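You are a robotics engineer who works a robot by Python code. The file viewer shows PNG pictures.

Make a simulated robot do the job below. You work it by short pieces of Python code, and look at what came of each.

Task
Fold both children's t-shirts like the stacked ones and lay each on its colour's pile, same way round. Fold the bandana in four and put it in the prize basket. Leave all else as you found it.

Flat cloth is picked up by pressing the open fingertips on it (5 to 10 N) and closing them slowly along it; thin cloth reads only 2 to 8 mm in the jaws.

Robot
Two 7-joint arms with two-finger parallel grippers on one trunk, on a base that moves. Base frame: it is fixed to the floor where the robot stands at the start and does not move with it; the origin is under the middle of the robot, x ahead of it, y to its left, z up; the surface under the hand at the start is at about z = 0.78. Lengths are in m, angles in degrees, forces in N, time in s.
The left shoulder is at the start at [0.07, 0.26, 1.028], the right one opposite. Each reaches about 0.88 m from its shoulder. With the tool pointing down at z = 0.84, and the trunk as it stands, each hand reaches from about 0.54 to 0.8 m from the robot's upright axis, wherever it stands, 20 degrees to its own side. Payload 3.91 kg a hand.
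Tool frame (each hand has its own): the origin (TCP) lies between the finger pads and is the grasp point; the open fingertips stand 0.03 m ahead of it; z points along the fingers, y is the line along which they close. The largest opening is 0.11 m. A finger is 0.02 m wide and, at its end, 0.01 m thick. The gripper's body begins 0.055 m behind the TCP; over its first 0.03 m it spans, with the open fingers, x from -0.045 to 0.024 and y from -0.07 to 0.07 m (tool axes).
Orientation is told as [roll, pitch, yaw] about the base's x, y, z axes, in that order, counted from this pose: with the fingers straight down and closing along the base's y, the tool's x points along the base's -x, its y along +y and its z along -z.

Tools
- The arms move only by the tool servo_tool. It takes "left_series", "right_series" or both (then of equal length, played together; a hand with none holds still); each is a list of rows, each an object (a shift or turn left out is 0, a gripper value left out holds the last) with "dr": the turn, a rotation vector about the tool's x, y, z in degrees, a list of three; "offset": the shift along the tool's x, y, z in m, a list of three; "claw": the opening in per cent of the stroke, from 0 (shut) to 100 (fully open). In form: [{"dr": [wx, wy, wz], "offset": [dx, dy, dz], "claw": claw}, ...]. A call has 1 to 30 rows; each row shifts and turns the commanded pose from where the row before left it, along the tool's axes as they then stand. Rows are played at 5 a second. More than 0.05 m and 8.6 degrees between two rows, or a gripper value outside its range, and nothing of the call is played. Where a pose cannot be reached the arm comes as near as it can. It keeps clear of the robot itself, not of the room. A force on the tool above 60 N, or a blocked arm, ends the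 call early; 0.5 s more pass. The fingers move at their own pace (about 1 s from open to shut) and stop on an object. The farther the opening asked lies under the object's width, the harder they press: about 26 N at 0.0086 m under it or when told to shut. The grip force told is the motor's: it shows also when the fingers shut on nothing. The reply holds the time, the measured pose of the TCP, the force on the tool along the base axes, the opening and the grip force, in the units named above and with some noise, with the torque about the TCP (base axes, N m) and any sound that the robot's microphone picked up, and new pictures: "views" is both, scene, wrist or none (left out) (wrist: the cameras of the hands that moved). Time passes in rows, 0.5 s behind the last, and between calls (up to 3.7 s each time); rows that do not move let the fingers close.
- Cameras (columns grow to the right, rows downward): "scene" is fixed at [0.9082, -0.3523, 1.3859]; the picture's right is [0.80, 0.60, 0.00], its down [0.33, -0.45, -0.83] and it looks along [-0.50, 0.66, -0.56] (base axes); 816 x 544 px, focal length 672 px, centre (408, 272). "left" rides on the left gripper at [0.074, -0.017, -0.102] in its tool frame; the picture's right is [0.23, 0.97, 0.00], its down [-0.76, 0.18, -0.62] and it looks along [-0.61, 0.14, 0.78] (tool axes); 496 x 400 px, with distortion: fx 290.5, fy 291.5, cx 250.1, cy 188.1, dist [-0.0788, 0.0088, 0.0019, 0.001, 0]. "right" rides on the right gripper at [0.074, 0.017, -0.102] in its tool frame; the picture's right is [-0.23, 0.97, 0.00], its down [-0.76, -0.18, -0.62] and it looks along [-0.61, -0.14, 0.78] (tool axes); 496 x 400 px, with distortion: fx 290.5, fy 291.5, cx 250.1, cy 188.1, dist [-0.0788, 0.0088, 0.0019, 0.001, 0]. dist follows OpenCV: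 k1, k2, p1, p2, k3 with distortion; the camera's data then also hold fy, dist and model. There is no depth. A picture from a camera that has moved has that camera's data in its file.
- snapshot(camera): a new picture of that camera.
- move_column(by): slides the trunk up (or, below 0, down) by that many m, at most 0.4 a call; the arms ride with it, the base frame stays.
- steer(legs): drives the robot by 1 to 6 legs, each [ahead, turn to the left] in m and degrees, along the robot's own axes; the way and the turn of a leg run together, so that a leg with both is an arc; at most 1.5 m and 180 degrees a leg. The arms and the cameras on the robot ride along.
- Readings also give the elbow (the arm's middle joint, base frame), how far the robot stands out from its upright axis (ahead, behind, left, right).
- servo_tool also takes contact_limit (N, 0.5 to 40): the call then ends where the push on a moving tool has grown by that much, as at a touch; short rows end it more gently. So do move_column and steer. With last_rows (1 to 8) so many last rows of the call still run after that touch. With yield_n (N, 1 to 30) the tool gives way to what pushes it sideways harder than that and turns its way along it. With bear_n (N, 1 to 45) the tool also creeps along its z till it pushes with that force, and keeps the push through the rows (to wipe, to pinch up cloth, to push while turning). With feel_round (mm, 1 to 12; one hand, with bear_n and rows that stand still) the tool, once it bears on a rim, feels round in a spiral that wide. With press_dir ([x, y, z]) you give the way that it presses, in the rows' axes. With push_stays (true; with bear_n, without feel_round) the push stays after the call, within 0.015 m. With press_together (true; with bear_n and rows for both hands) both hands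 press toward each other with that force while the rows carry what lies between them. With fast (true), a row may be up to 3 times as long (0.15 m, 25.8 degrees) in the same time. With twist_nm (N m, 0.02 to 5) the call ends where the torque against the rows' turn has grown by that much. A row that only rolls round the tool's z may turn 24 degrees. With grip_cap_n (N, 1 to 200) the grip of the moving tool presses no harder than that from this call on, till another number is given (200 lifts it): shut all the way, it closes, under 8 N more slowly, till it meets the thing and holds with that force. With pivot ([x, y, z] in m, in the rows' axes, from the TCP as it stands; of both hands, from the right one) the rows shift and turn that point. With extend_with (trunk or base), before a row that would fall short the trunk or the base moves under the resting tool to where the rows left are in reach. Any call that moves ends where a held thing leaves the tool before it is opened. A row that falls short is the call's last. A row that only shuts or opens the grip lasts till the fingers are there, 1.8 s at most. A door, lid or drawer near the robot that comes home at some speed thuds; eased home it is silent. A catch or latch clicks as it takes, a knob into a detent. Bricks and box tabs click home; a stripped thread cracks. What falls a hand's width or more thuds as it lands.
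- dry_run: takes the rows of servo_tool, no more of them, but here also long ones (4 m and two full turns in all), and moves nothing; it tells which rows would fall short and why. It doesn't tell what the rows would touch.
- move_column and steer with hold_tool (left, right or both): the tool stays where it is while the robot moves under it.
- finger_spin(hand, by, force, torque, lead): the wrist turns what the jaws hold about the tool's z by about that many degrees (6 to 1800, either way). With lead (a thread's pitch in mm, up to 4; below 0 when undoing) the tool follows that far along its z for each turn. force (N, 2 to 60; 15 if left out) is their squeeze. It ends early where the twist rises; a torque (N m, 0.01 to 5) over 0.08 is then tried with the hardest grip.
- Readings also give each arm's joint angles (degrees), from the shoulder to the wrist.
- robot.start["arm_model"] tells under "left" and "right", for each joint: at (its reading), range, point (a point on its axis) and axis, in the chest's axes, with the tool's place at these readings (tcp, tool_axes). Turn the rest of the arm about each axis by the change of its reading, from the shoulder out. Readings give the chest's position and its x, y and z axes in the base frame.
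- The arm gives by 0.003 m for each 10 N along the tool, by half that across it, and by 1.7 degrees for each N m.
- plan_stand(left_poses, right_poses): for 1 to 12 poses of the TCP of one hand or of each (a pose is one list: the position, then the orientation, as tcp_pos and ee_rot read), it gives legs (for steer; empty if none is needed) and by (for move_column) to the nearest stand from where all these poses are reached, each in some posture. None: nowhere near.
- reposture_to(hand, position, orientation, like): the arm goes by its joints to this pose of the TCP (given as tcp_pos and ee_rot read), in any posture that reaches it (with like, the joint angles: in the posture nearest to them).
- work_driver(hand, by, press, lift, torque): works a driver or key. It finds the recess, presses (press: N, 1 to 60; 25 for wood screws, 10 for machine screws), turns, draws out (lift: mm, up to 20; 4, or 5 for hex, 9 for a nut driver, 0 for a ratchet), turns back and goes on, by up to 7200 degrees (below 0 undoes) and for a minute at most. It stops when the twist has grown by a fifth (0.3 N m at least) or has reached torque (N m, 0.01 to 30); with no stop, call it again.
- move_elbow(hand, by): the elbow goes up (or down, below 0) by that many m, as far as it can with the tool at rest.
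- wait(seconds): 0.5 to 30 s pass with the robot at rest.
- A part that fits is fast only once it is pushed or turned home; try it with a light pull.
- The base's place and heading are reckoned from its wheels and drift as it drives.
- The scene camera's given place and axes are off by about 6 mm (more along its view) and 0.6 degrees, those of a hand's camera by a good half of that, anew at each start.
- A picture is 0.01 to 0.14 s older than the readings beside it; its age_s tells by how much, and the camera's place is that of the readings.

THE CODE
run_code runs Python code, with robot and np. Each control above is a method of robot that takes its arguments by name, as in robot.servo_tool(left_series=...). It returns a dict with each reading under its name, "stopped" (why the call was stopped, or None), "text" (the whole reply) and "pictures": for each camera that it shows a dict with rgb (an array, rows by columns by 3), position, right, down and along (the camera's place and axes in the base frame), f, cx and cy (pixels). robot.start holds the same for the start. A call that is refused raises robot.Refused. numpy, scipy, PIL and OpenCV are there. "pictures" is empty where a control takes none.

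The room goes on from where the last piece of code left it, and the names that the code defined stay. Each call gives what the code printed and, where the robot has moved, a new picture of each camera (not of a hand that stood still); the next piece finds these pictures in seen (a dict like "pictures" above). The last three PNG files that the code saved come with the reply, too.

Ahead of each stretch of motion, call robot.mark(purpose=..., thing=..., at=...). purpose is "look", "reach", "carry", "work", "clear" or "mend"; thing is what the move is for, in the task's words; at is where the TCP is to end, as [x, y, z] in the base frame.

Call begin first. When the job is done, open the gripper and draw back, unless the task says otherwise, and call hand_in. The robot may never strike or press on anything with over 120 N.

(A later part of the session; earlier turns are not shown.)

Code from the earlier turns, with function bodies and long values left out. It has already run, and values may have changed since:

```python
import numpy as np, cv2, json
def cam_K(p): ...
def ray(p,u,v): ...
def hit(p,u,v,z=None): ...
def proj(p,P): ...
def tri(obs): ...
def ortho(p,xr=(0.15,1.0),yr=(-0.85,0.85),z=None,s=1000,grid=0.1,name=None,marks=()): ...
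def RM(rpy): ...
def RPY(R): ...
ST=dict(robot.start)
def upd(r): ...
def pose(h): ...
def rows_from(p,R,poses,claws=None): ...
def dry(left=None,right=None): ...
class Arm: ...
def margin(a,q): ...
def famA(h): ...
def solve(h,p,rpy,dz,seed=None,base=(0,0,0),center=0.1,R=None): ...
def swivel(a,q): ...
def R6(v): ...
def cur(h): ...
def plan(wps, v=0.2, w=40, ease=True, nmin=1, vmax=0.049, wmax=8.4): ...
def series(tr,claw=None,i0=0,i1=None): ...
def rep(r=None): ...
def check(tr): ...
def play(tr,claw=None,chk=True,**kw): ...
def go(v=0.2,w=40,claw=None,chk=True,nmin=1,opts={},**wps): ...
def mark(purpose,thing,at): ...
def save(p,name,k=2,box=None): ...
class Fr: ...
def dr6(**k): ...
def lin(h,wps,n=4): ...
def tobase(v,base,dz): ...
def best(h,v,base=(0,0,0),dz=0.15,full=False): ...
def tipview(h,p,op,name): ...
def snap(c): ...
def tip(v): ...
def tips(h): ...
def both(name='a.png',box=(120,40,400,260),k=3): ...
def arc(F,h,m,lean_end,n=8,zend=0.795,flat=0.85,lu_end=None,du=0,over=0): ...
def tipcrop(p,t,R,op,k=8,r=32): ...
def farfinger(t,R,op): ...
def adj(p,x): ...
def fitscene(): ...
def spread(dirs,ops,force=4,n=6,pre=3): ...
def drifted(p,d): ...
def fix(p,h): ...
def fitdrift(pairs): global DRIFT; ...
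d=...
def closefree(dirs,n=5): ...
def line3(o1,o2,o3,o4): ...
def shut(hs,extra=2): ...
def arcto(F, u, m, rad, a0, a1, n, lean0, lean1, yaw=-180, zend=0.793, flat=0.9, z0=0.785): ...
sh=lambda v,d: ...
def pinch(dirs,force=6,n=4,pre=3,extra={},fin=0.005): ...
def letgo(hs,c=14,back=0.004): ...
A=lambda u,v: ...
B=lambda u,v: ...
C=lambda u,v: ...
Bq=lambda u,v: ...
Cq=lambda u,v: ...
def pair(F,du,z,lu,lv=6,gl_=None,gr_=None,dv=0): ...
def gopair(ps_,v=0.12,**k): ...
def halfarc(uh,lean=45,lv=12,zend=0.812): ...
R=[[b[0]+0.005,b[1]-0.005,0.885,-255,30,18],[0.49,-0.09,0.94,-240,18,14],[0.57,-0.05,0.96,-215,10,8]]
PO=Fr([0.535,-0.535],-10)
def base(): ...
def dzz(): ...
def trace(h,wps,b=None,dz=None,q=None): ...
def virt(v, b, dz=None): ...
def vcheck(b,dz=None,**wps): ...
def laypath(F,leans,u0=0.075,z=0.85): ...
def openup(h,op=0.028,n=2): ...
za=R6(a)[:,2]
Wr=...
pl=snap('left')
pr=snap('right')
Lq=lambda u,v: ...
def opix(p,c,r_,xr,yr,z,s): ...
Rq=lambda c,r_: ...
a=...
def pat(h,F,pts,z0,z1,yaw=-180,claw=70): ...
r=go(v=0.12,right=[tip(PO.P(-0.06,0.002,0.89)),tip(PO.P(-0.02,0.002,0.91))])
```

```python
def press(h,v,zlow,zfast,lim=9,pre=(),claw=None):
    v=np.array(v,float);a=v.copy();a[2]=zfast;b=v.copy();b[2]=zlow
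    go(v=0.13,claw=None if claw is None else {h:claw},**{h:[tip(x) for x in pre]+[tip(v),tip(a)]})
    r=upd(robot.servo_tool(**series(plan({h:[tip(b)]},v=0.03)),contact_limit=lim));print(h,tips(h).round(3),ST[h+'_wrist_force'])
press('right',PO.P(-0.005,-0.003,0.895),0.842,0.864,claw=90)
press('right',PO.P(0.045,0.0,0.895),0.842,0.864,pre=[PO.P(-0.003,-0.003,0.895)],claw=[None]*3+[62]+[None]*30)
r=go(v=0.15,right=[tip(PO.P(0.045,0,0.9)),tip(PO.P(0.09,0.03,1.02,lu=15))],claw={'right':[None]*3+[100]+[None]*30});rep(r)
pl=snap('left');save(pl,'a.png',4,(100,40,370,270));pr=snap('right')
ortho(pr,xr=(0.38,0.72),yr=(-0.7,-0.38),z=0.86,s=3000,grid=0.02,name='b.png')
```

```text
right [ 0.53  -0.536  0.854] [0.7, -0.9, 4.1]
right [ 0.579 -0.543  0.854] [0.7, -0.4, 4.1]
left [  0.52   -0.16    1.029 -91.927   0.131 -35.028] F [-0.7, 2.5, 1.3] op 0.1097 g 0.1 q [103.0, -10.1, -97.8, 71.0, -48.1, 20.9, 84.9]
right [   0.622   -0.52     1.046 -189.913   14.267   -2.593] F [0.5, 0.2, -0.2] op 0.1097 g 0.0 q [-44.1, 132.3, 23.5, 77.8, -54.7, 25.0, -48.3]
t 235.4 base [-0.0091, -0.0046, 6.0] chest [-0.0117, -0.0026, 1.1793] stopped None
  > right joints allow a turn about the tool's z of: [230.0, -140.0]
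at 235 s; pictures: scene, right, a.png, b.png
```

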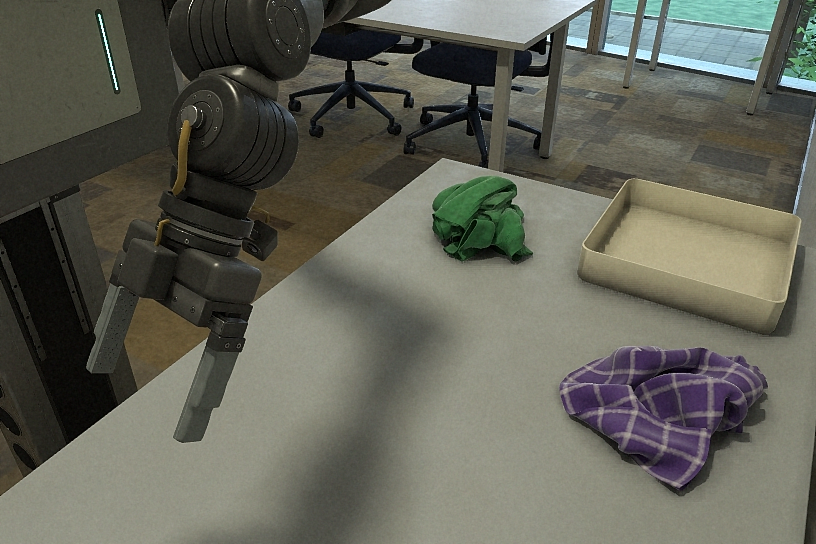

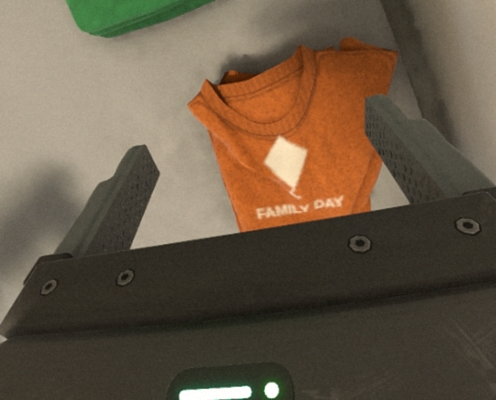

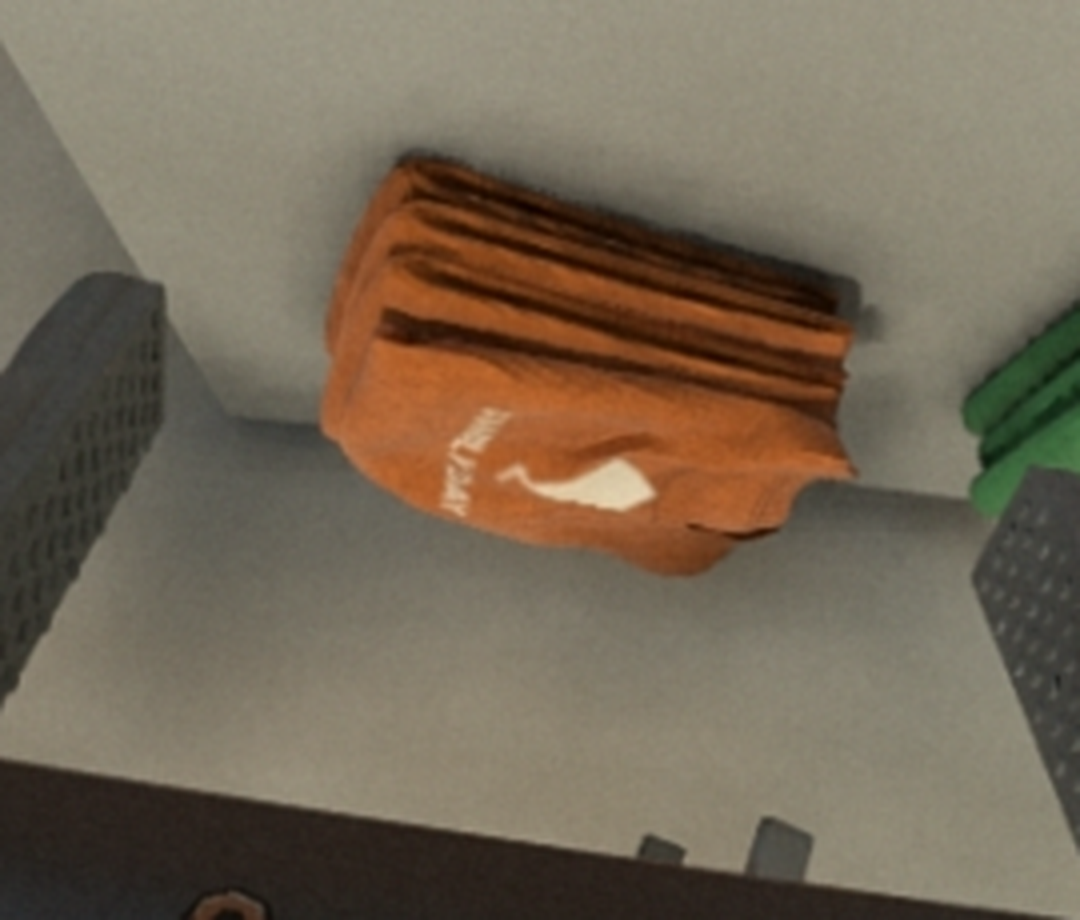

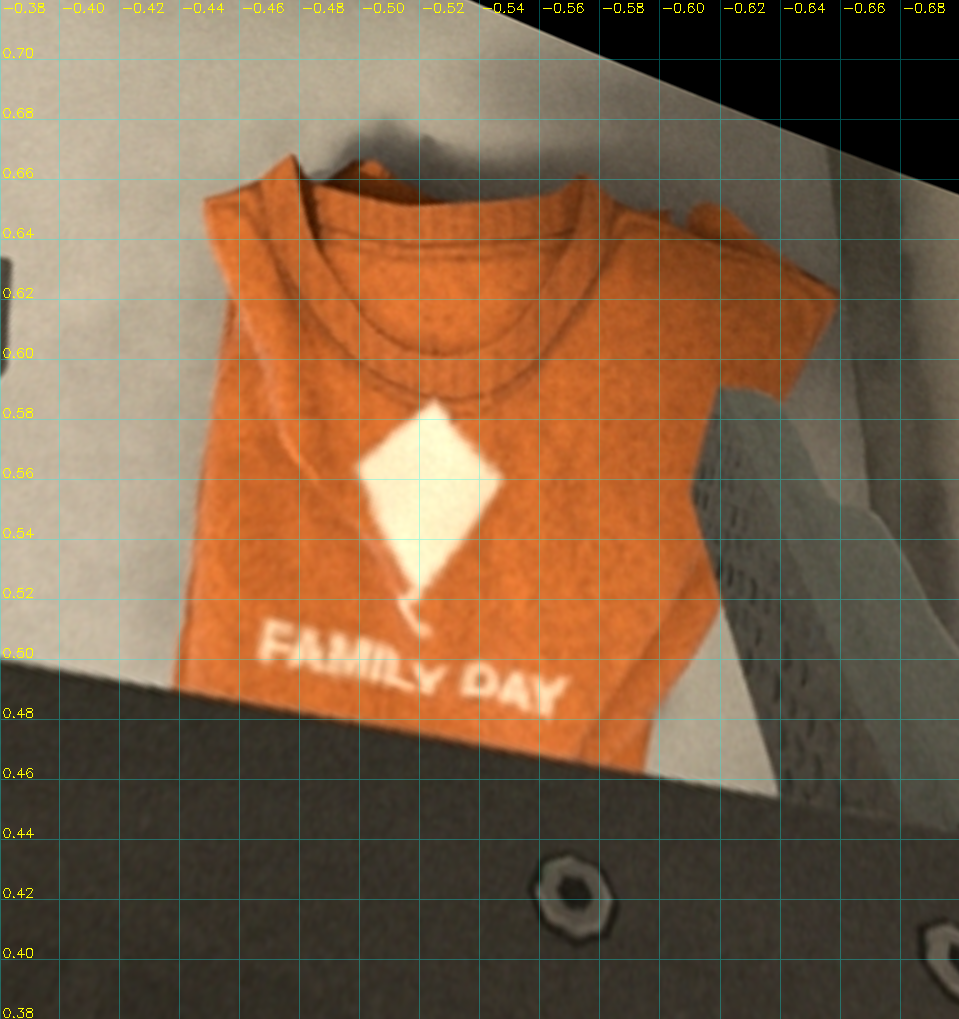

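```python
prev=Rq(0,0)[0] if False else None
Lq=lambda u,v:(pl,100+u/4-.5,40+v/4-.5)
Rq=lambda c,r_:opix(pr,c,r_,(0.38,0.72),(-0.7,-0.38),0.86,3000)
for n,a,b in (('kite top',(657,495),(436,400)),('kite tail',(520,481),(417,595)),('kite L',(620,459),(356,468)),('kite R',(622,511),(503,480)),('Y',(455,512),(568,685)),('shR',(700,575),(838,295)),('neckR',(780,530),(585,176)),('neckL',(857,473),(293,155)),('shL',(838,430),(205,200))):
    X,e=tri([Lq(*a),Rq(*b)]);print(n,X.round(3),np.round(e[0],4),PO.inv(X).round(3))
save(pr,'a.png',4,(160,20,430,240))
```

```text
kite top [ 0.588 -0.526  0.868] 0.0008 [0.051 0.018]
kite tail [ 0.526 -0.52   0.874] 0.0019 [-0.011  0.013]
kite L [ 0.565 -0.5    0.865] 0.0004 [0.024 0.04 ]
kite R [ 0.57  -0.546  0.873] 0.0052 [ 0.036 -0.005]
Y [ 0.499 -0.568  0.876] 0.0015 [-0.03  -0.039]
shR [ 0.63  -0.655  0.862] 0.0084 [ 0.115 -0.102]
neckR [ 0.661 -0.576  0.856] 0.0005 [ 0.131 -0.018]
neckL [ 0.667 -0.479  0.862] 0.0019 [0.12  0.078]
shL [ 0.649 -0.449  0.859] 0.0041 [0.098 0.104]
at 235 s; pictures: a.png
```

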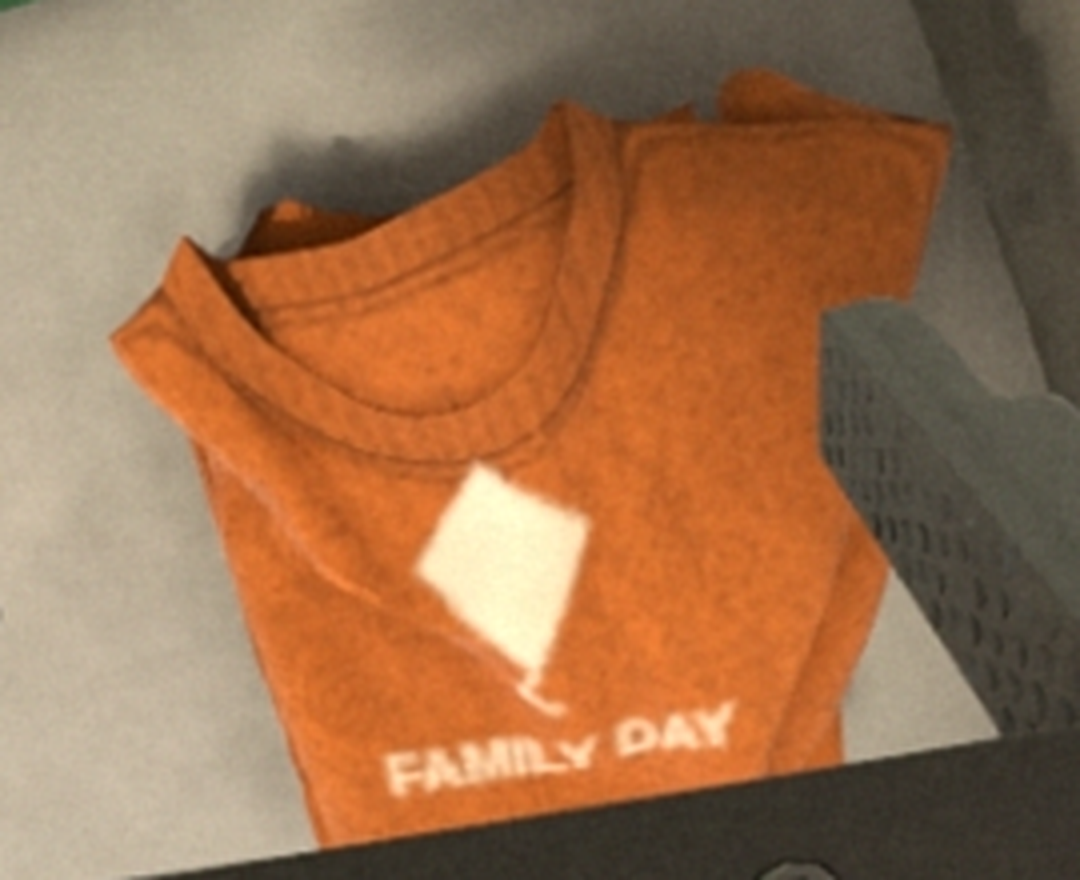

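```python
g=PO.P(0.097,-0.078,0.853,lv=7)
mark('mend','orange t-shirt, tuck the right shoulder in',tip(g))
r=go(v=0.13,right=[tip(g+[0,0,0.05,0,0,0]),tip(g)],claw={'right':58});rep(r)
save(snap('right'),'a.png',2)
t,R=pose('right');d=R.T@np.r_[PO.v*0.022,0.002]/4
r=upd(robot.servo_tool(right_series=[{'offset':list(map(float,d))}]+[{'offset':list(map(float,d*(i<3))),'claw':c} for i,c in enumerate((48,38,28,18))]+[{}]*2));rep(r)
save(snap('right'),'b.png',2)
```

```text
NOT MOVED: right hand would fall short: row 7, 8, 9, 10 (row 7: joint 1 at its end (1 is at the shoulder); short by 0.014 m and 0.0 degrees; another posture of the arm reaches the last pose; with extend_with the robot looks for a place from which the rows are in reach)
Traceback (most recent call last):
  File "code85", line 4, in <module>
    r=go(v=0.13,right=[tip(g+[0,0,0.05,0,0,0]),tip(g)],claw={'right':58});rep(r)
  File "code8", line 65, in go
    return play(plan(wps,v,w,nmin=nmin),claw,chk,**opts)
  File "code8", line 57, in play
    print('NOT MOVED:',t);raise RuntimeError('dry run')
                          ^^^^^^^^^^^^^^^^^^^^^^^^^^^^^
RuntimeError: dry run
at 235 s; pictures: scene
```

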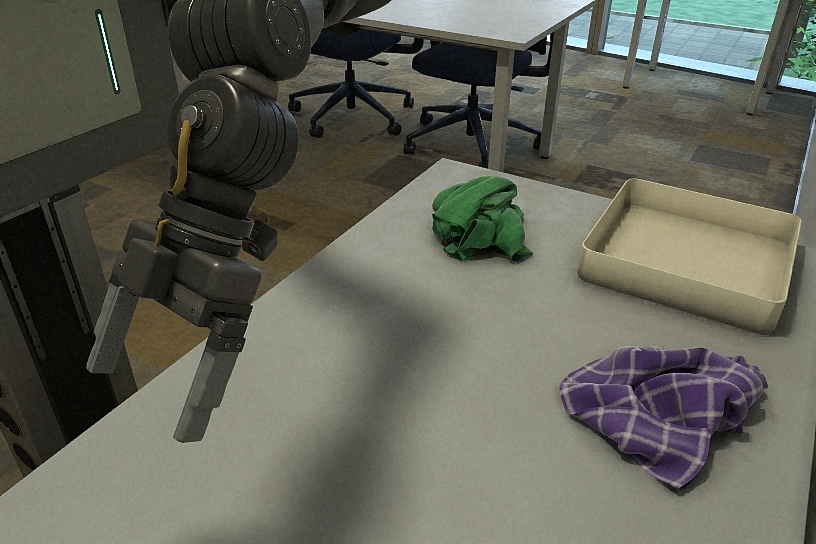

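```python
g=PO.P(0.097,-0.078,0.855,lu=15,lv=6)
r=go(v=0.13,right=[tip(g+[0,0,0.05,0,0,0]),tip(g)],claw={'right':58});rep(r)
save(snap('right'),'a.png',2)
t,R=pose('right');d=R.T@np.r_[PO.v*0.022,0.002]/4
r=upd(robot.servo_tool(right_series=[{'offset':list(map(float,d))}]+[{'offset':list(map(float,d*(i<3))),'claw':c} for i,c in enumerate((48,38,28,18))]+[{}]*2));rep(r)
save(snap('right'),'b.png',2)
```

```text
left [  0.52   -0.16    1.029 -91.926   0.127 -35.128] F [-0.8, 2.5, 1.4] op 0.1097 g 0.1 q [103.0, -10.1, -97.8, 71.0, -48.1, 20.9, 84.9]
right [   0.61    -0.63     0.884 -190.11    16.278    2.844] F [0.6, 0.5, 0.3] op 0.0639 g 0.1 q [-66.4, 123.8, 17.6, 60.7, -27.1, 31.6, -53.2]
t 237.8 base [-0.0091, -0.0046, 6.0] chest [-0.0117, -0.0021, 1.1794] stopped None
  > right joints allow a turn about the tool's z of: [220.0, -150.0]
left [  0.52   -0.16    1.029 -91.927   0.131 -35.028] F [-0.8, 2.3, 1.4] op 0.1097 g 0.1 q [103.0, -10.1, -97.8, 71.0, -48.1, 20.9, 84.9]
right [   0.614   -0.609    0.886 -189.785   16.019    3.281] F [0.1, 0.0, 0.5] op 0.0201 g 0.5 q [-65.0, 124.5, 18.0, 64.1, -28.1, 29.5, -51.7]
t 244.8 base [-0.0091, -0.0046, 6.0] chest [-0.0118, -0.0025, 1.1793] stopped None
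  > right joints allow a turn about the tool's z of: [220.0, -160.0]
at 245 s; pictures: scene, right, a.png, b.png
```

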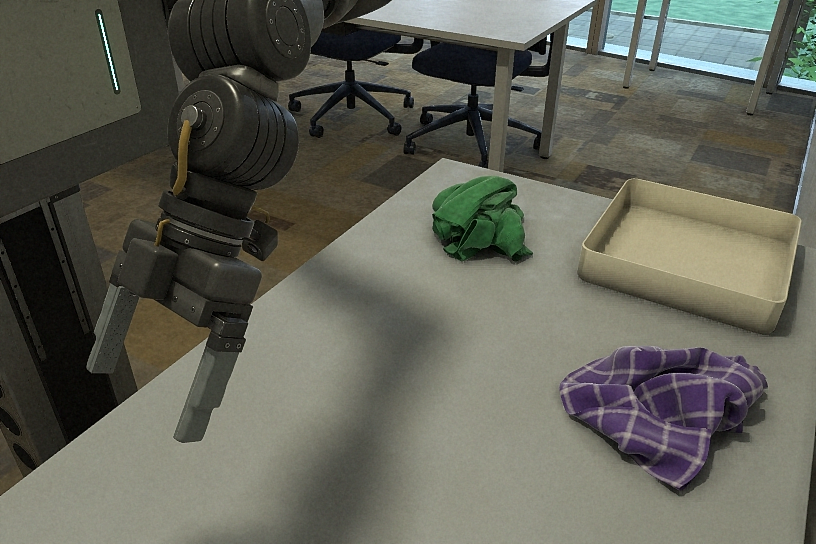

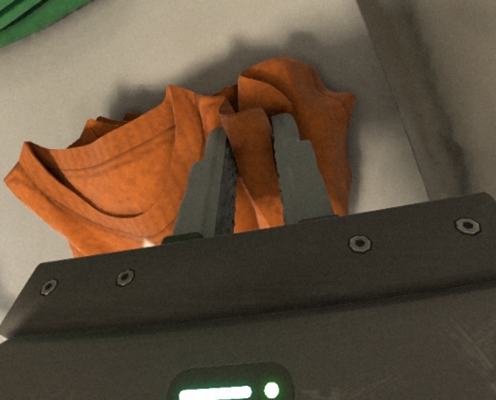

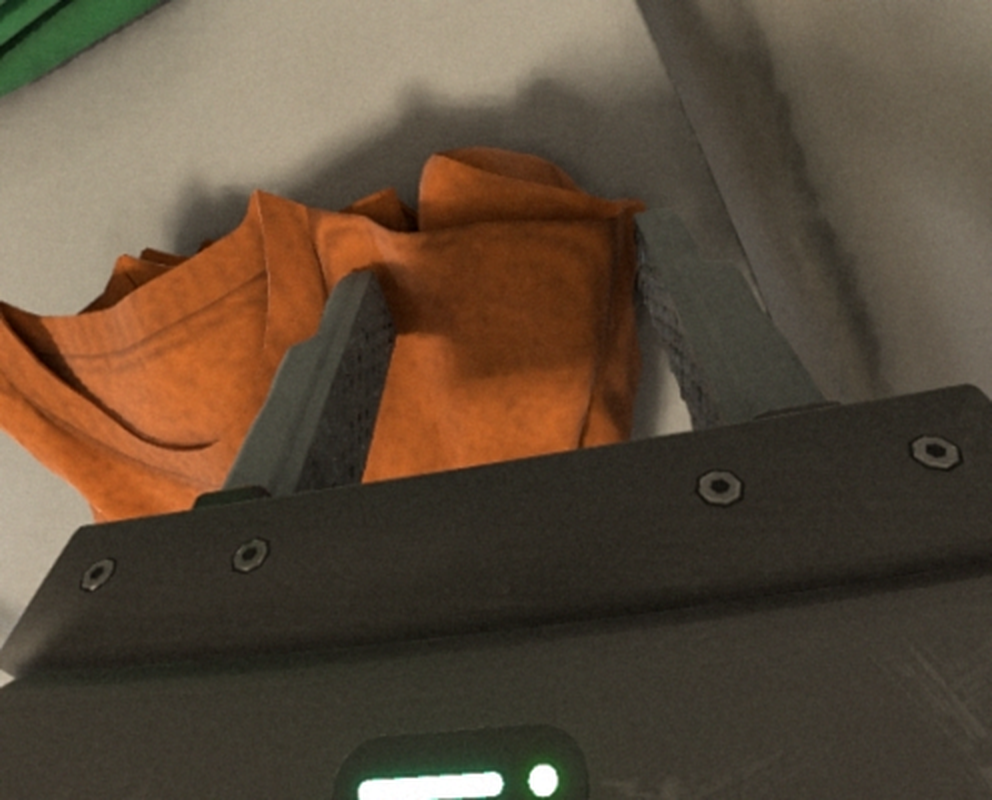

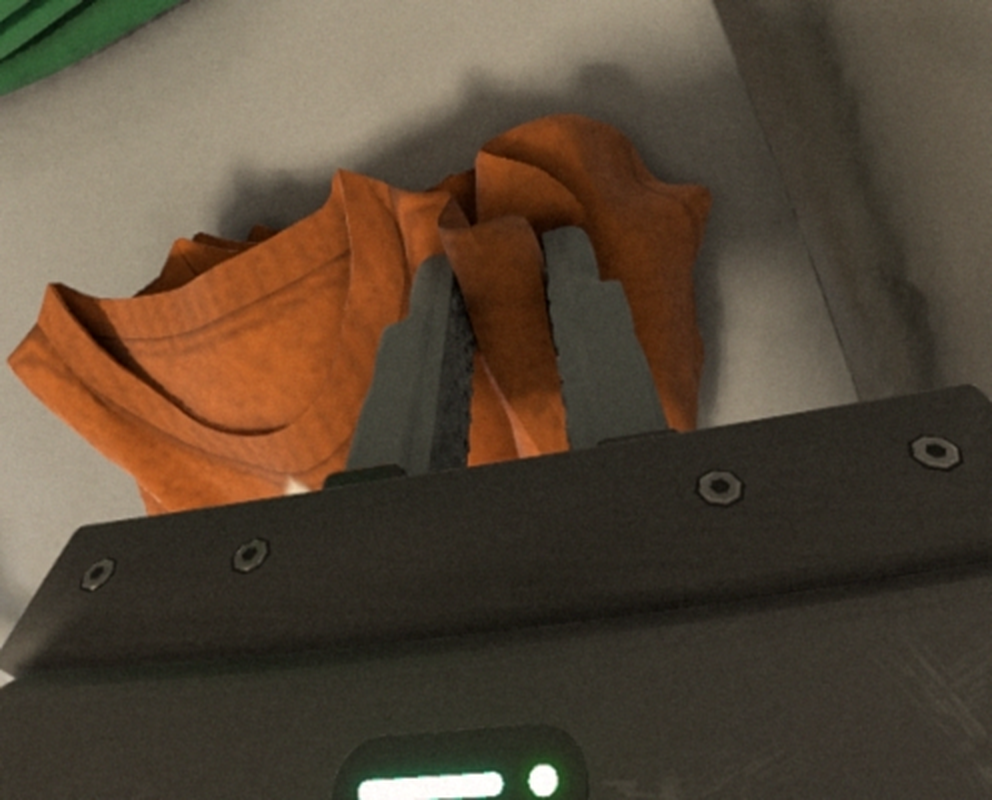

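```python
a=cur('right')
mark('clear','orange t-shirt on its pile',[0.6,-0.55,1.08])
r=go(v=0.13,right=[sh(a,[0,-0.004,0.045]),tip(PO.P(0.06,-0.02,1.05,lu=22))],claw={'right':[30,None,None,None,100]+[None]*30});rep(r)
pl=snap('left');save(pl,'a.png',4,(100,40,370,270));pr=snap('right')
ortho(pr,xr=(0.38,0.72),yr=(-0.7,-0.38),z=0.855,s=3000,grid=0.02,name='b.png')
```

```text
left [  0.52   -0.16    1.029 -91.927   0.131 -35.028] F [-0.6, 2.6, 1.6] op 0.1097 g 0.0 q [103.0, -10.1, -97.8, 71.0, -48.1, 20.9, 84.9]
right [   0.579   -0.563    1.077 -190.38    21.854   -3.907] F [0.3, -0.1, 0.3] op 0.1098 g 0.1 q [-26.1, 126.2, 9.4, 89.2, -49.1, 18.7, -48.2]
t 247.1 base [-0.0091, -0.0046, 6.0] chest [-0.0116, -0.0026, 1.1794] stopped None
  > right joints allow a turn about the tool's z of: [230.0, -140.0]
at 247 s; pictures: scene, right, a.png, b.png
```

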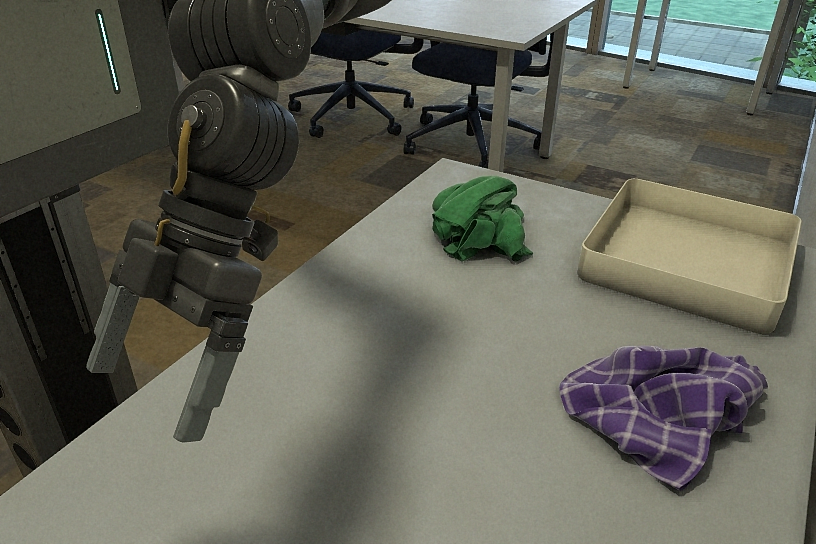

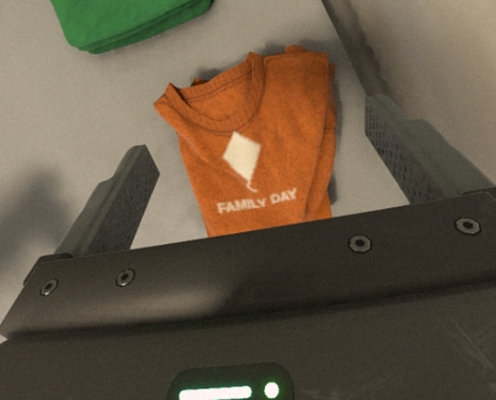

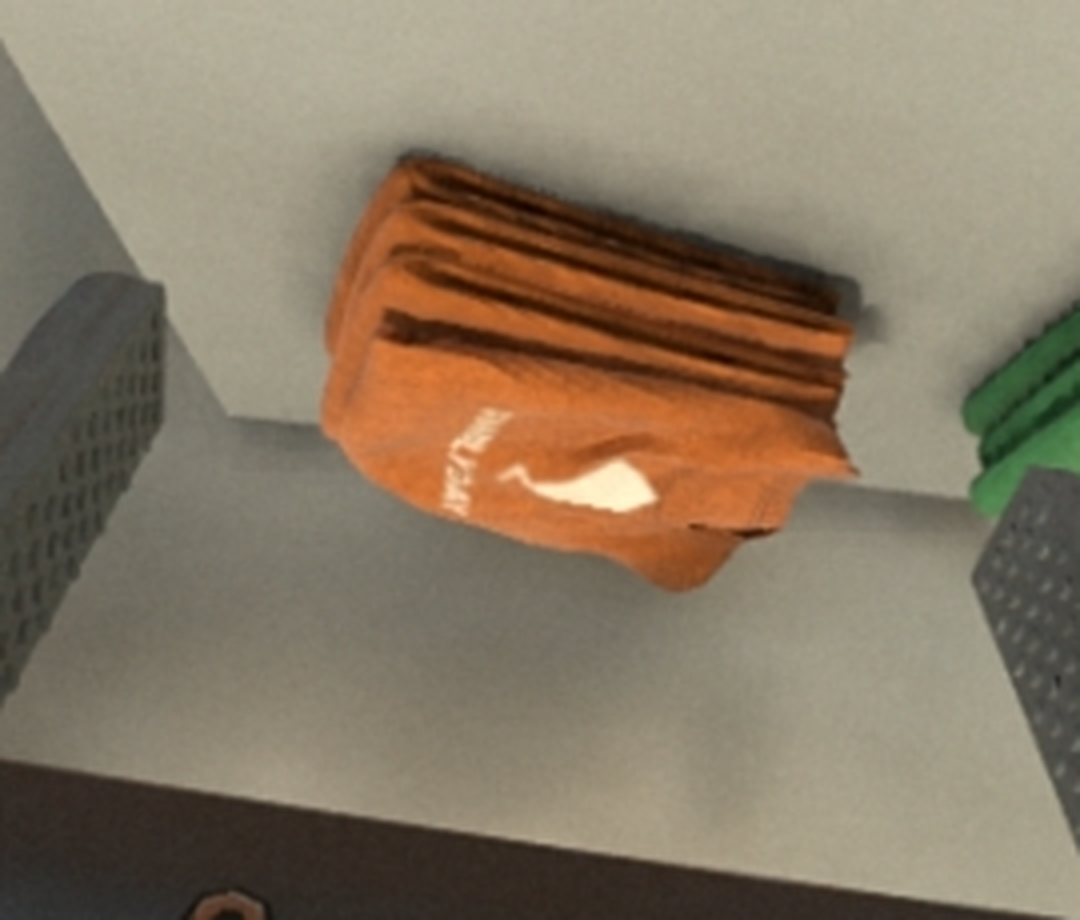

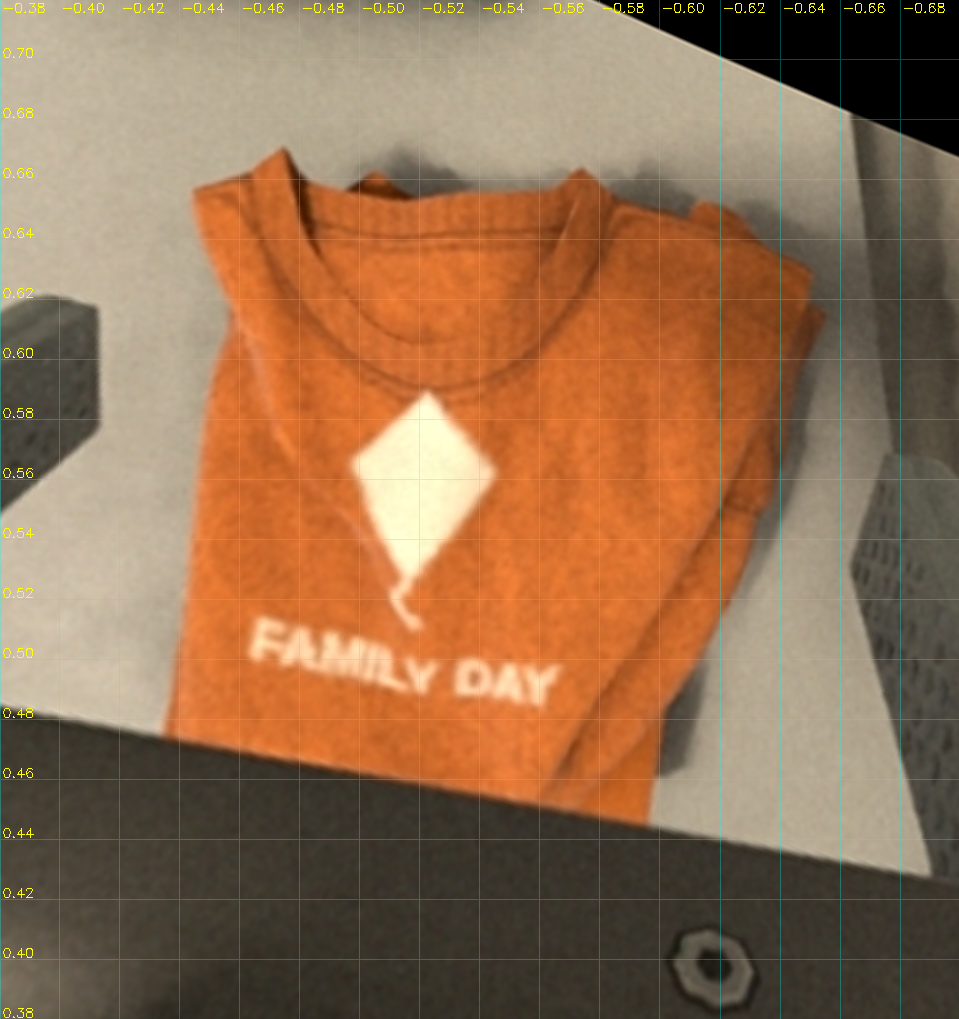

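```python
mark('work','pat the orange t-shirt flat on its pile',tip(PO.P(0.085,-0.05,0.855)))
press('right',PO.P(0.085,-0.055,0.90,lu=15),0.845,0.866,claw=35)
v=[0.385,-0.57,0.93,-345,22,6]
mark('look','orange t-shirt, near corner',v)
tr=plan({'right':[sh(cur('right'),[0,0,0.06]),[0.5,-0.56,0.98,-270,15,4],v]},v=0.18);print(check(tr))
r=play(tr,claw={'right':[None]*3+[100]+[None]*30});rep(r)
pr=snap('right');save(pr,'a.png',3,(0,0,496,260))
```

```text
right [ 0.609 -0.604  0.853] [0.3, -0.5, 4.3]
every row is in reach
left [  0.52   -0.16    1.029 -91.927   0.131 -35.028] F [-0.9, 2.5, 1.4] op 0.1097 g 0.1 q [103.1, -10.1, -98.3, 71.1, -47.6, 21.1, 85.2]
right [   0.385   -0.571    0.929 -344.74    21.825    6.249] F [0.9, 0.2, 0.1] op 0.11 g 0.0 q [-50.4, 72.3, 64.8, 113.6, -83.5, -4.4, 88.0]
t 258.2 base [-0.0091, -0.0046, 6.0] chest [-0.012, -0.0027, 1.1798] stopped None
  > right joints allow a turn about the tool's z of: [80.0, -260.0]
at 258 s; pictures: scene, right, a.png
```

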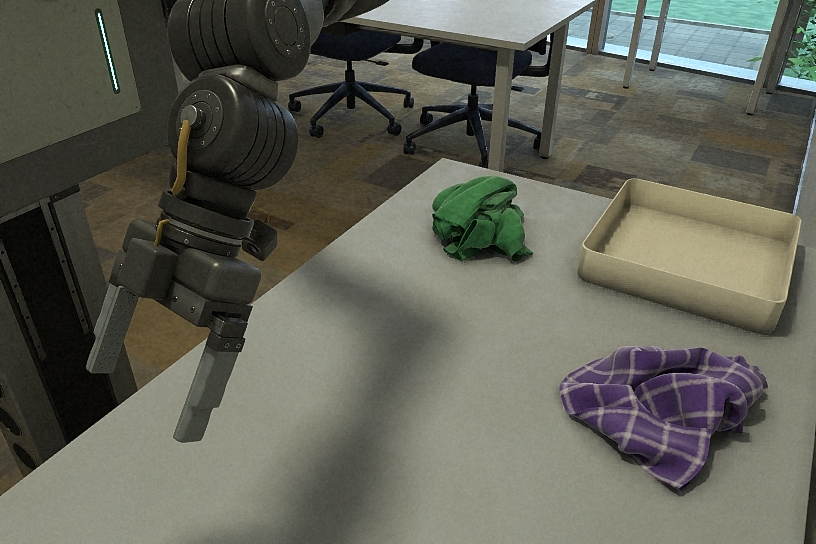

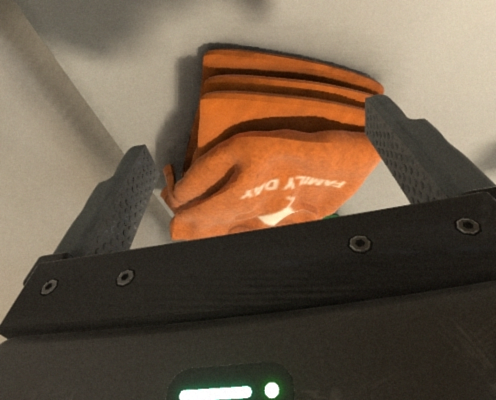

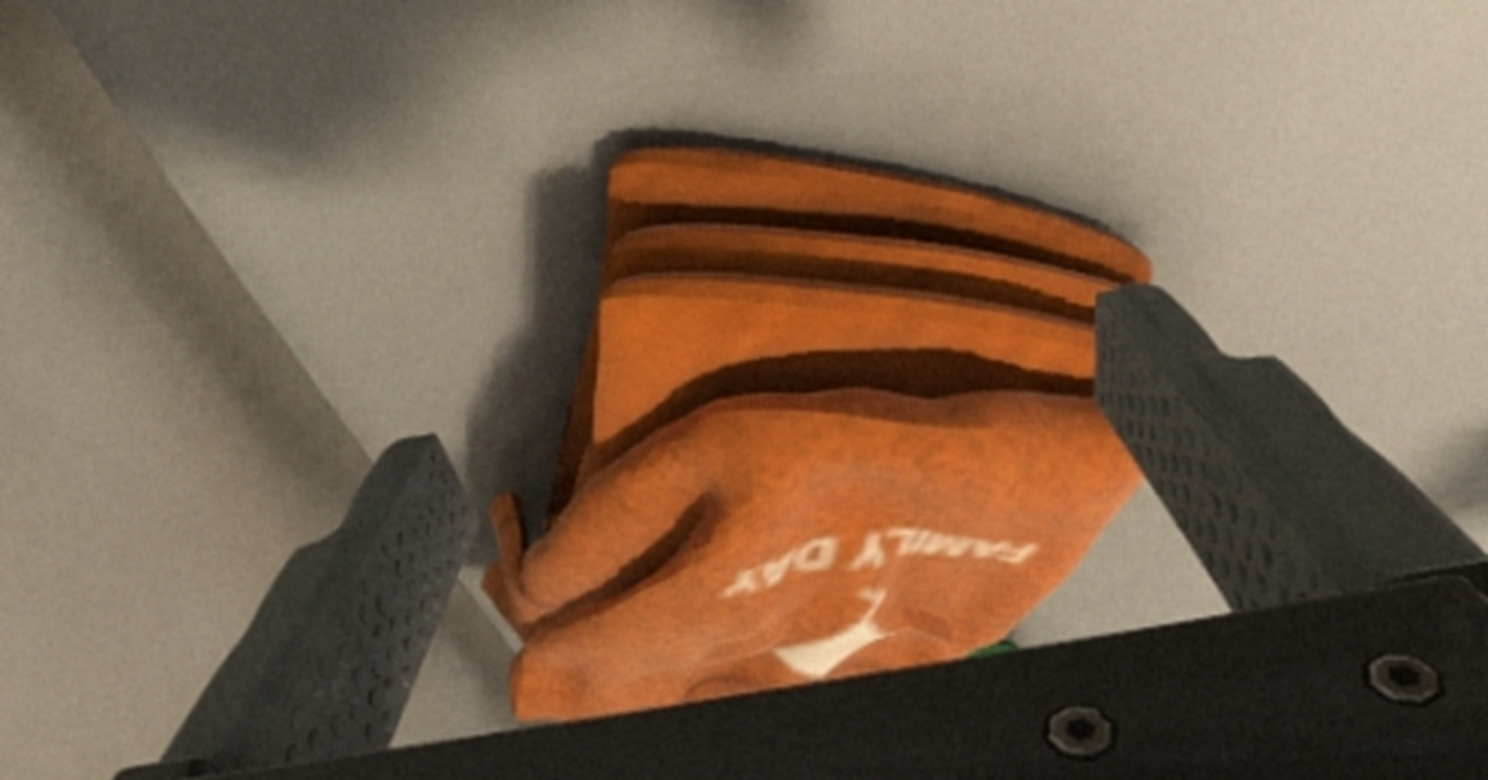

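```python
ps=snap('scene'); save(ps,'s.png',2)
pl=snap('left'); save(pl,'l.png',2)
pr=snap('right'); save(pr,'r.png',2)
print(cur('left'),cur('right'),base(),dzz())
import inspect
```

```text
[  0.5199      -0.1602       1.0293     -91.92702749   0.13080068 -35.02778601] [   0.3849       -0.5707        0.9291     -344.73978165   21.82491715    6.24885847] [-0.0091, -0.0046, 6.0] 0.15179999999999993
at 258 s; pictures: s.png, l.png, r.png
```

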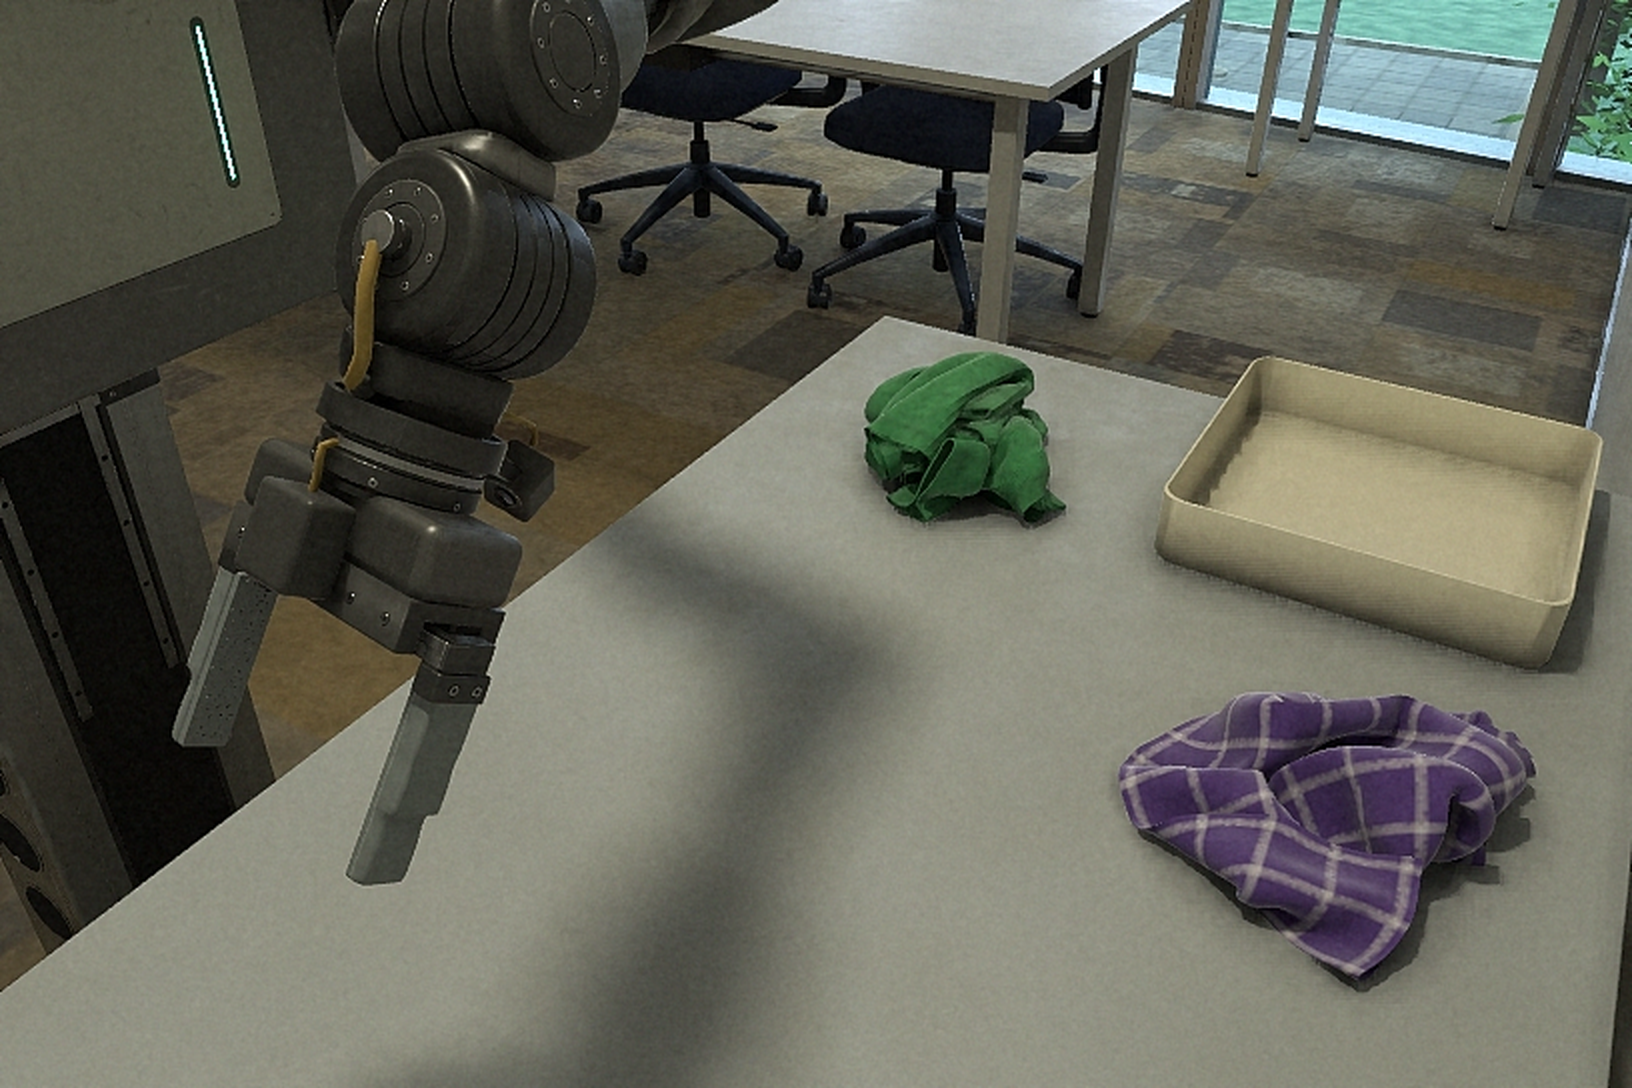

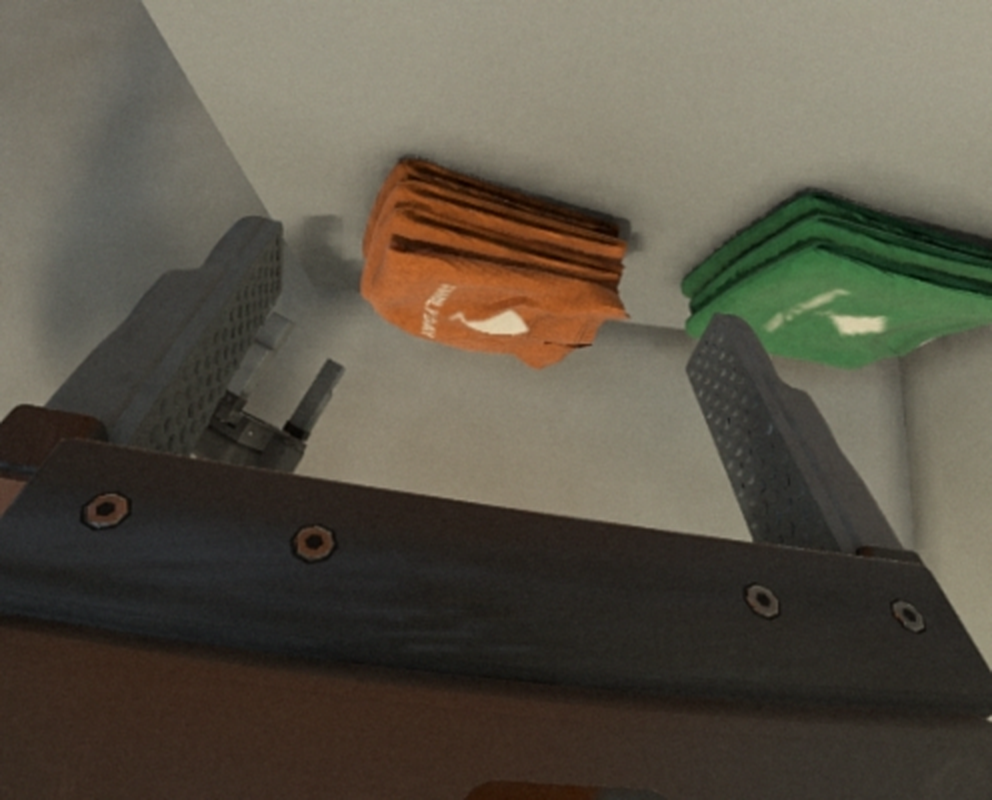

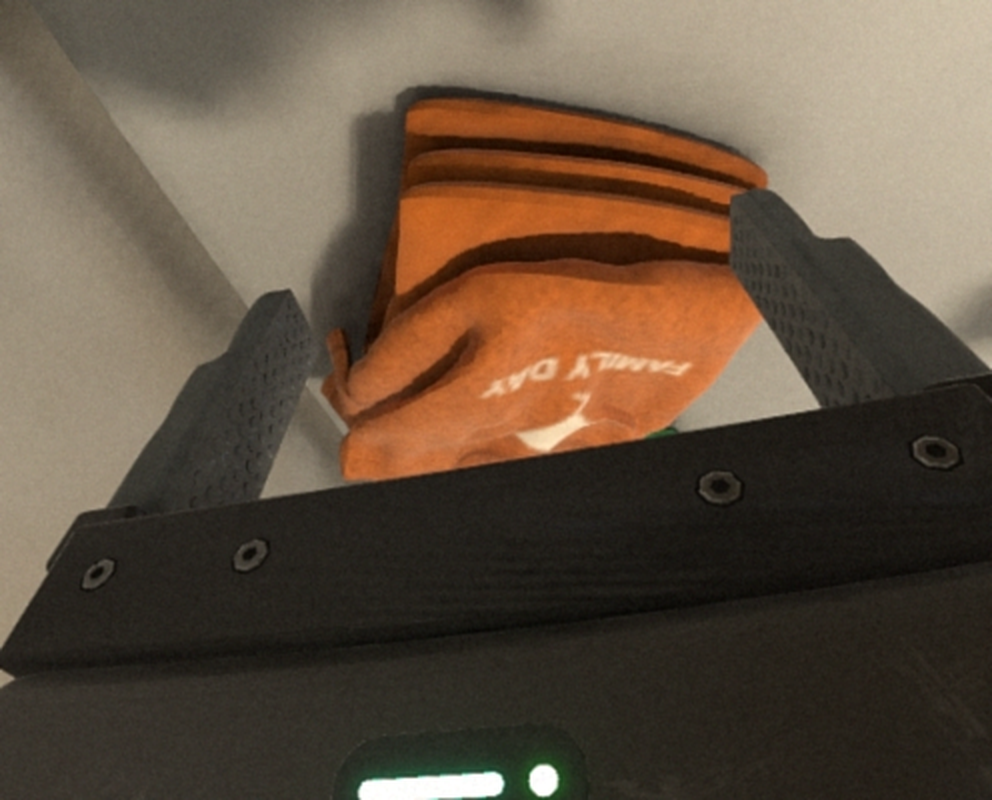

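```python
ims=[snap('scene')['rgb'].astype(float) for _ in range(8)]
ps=snap('scene'); ps2=dict(ps); ps2['rgb']=np.clip(np.mean(ims,0)*1.25,0,255).astype(np.uint8)
save(ps2,'s.png',8,(415,160,555,275))
save(ps2,'s2.png',5,(545,330,785,510))
```

```text
at 258 s; pictures: s.png, s2.png
```

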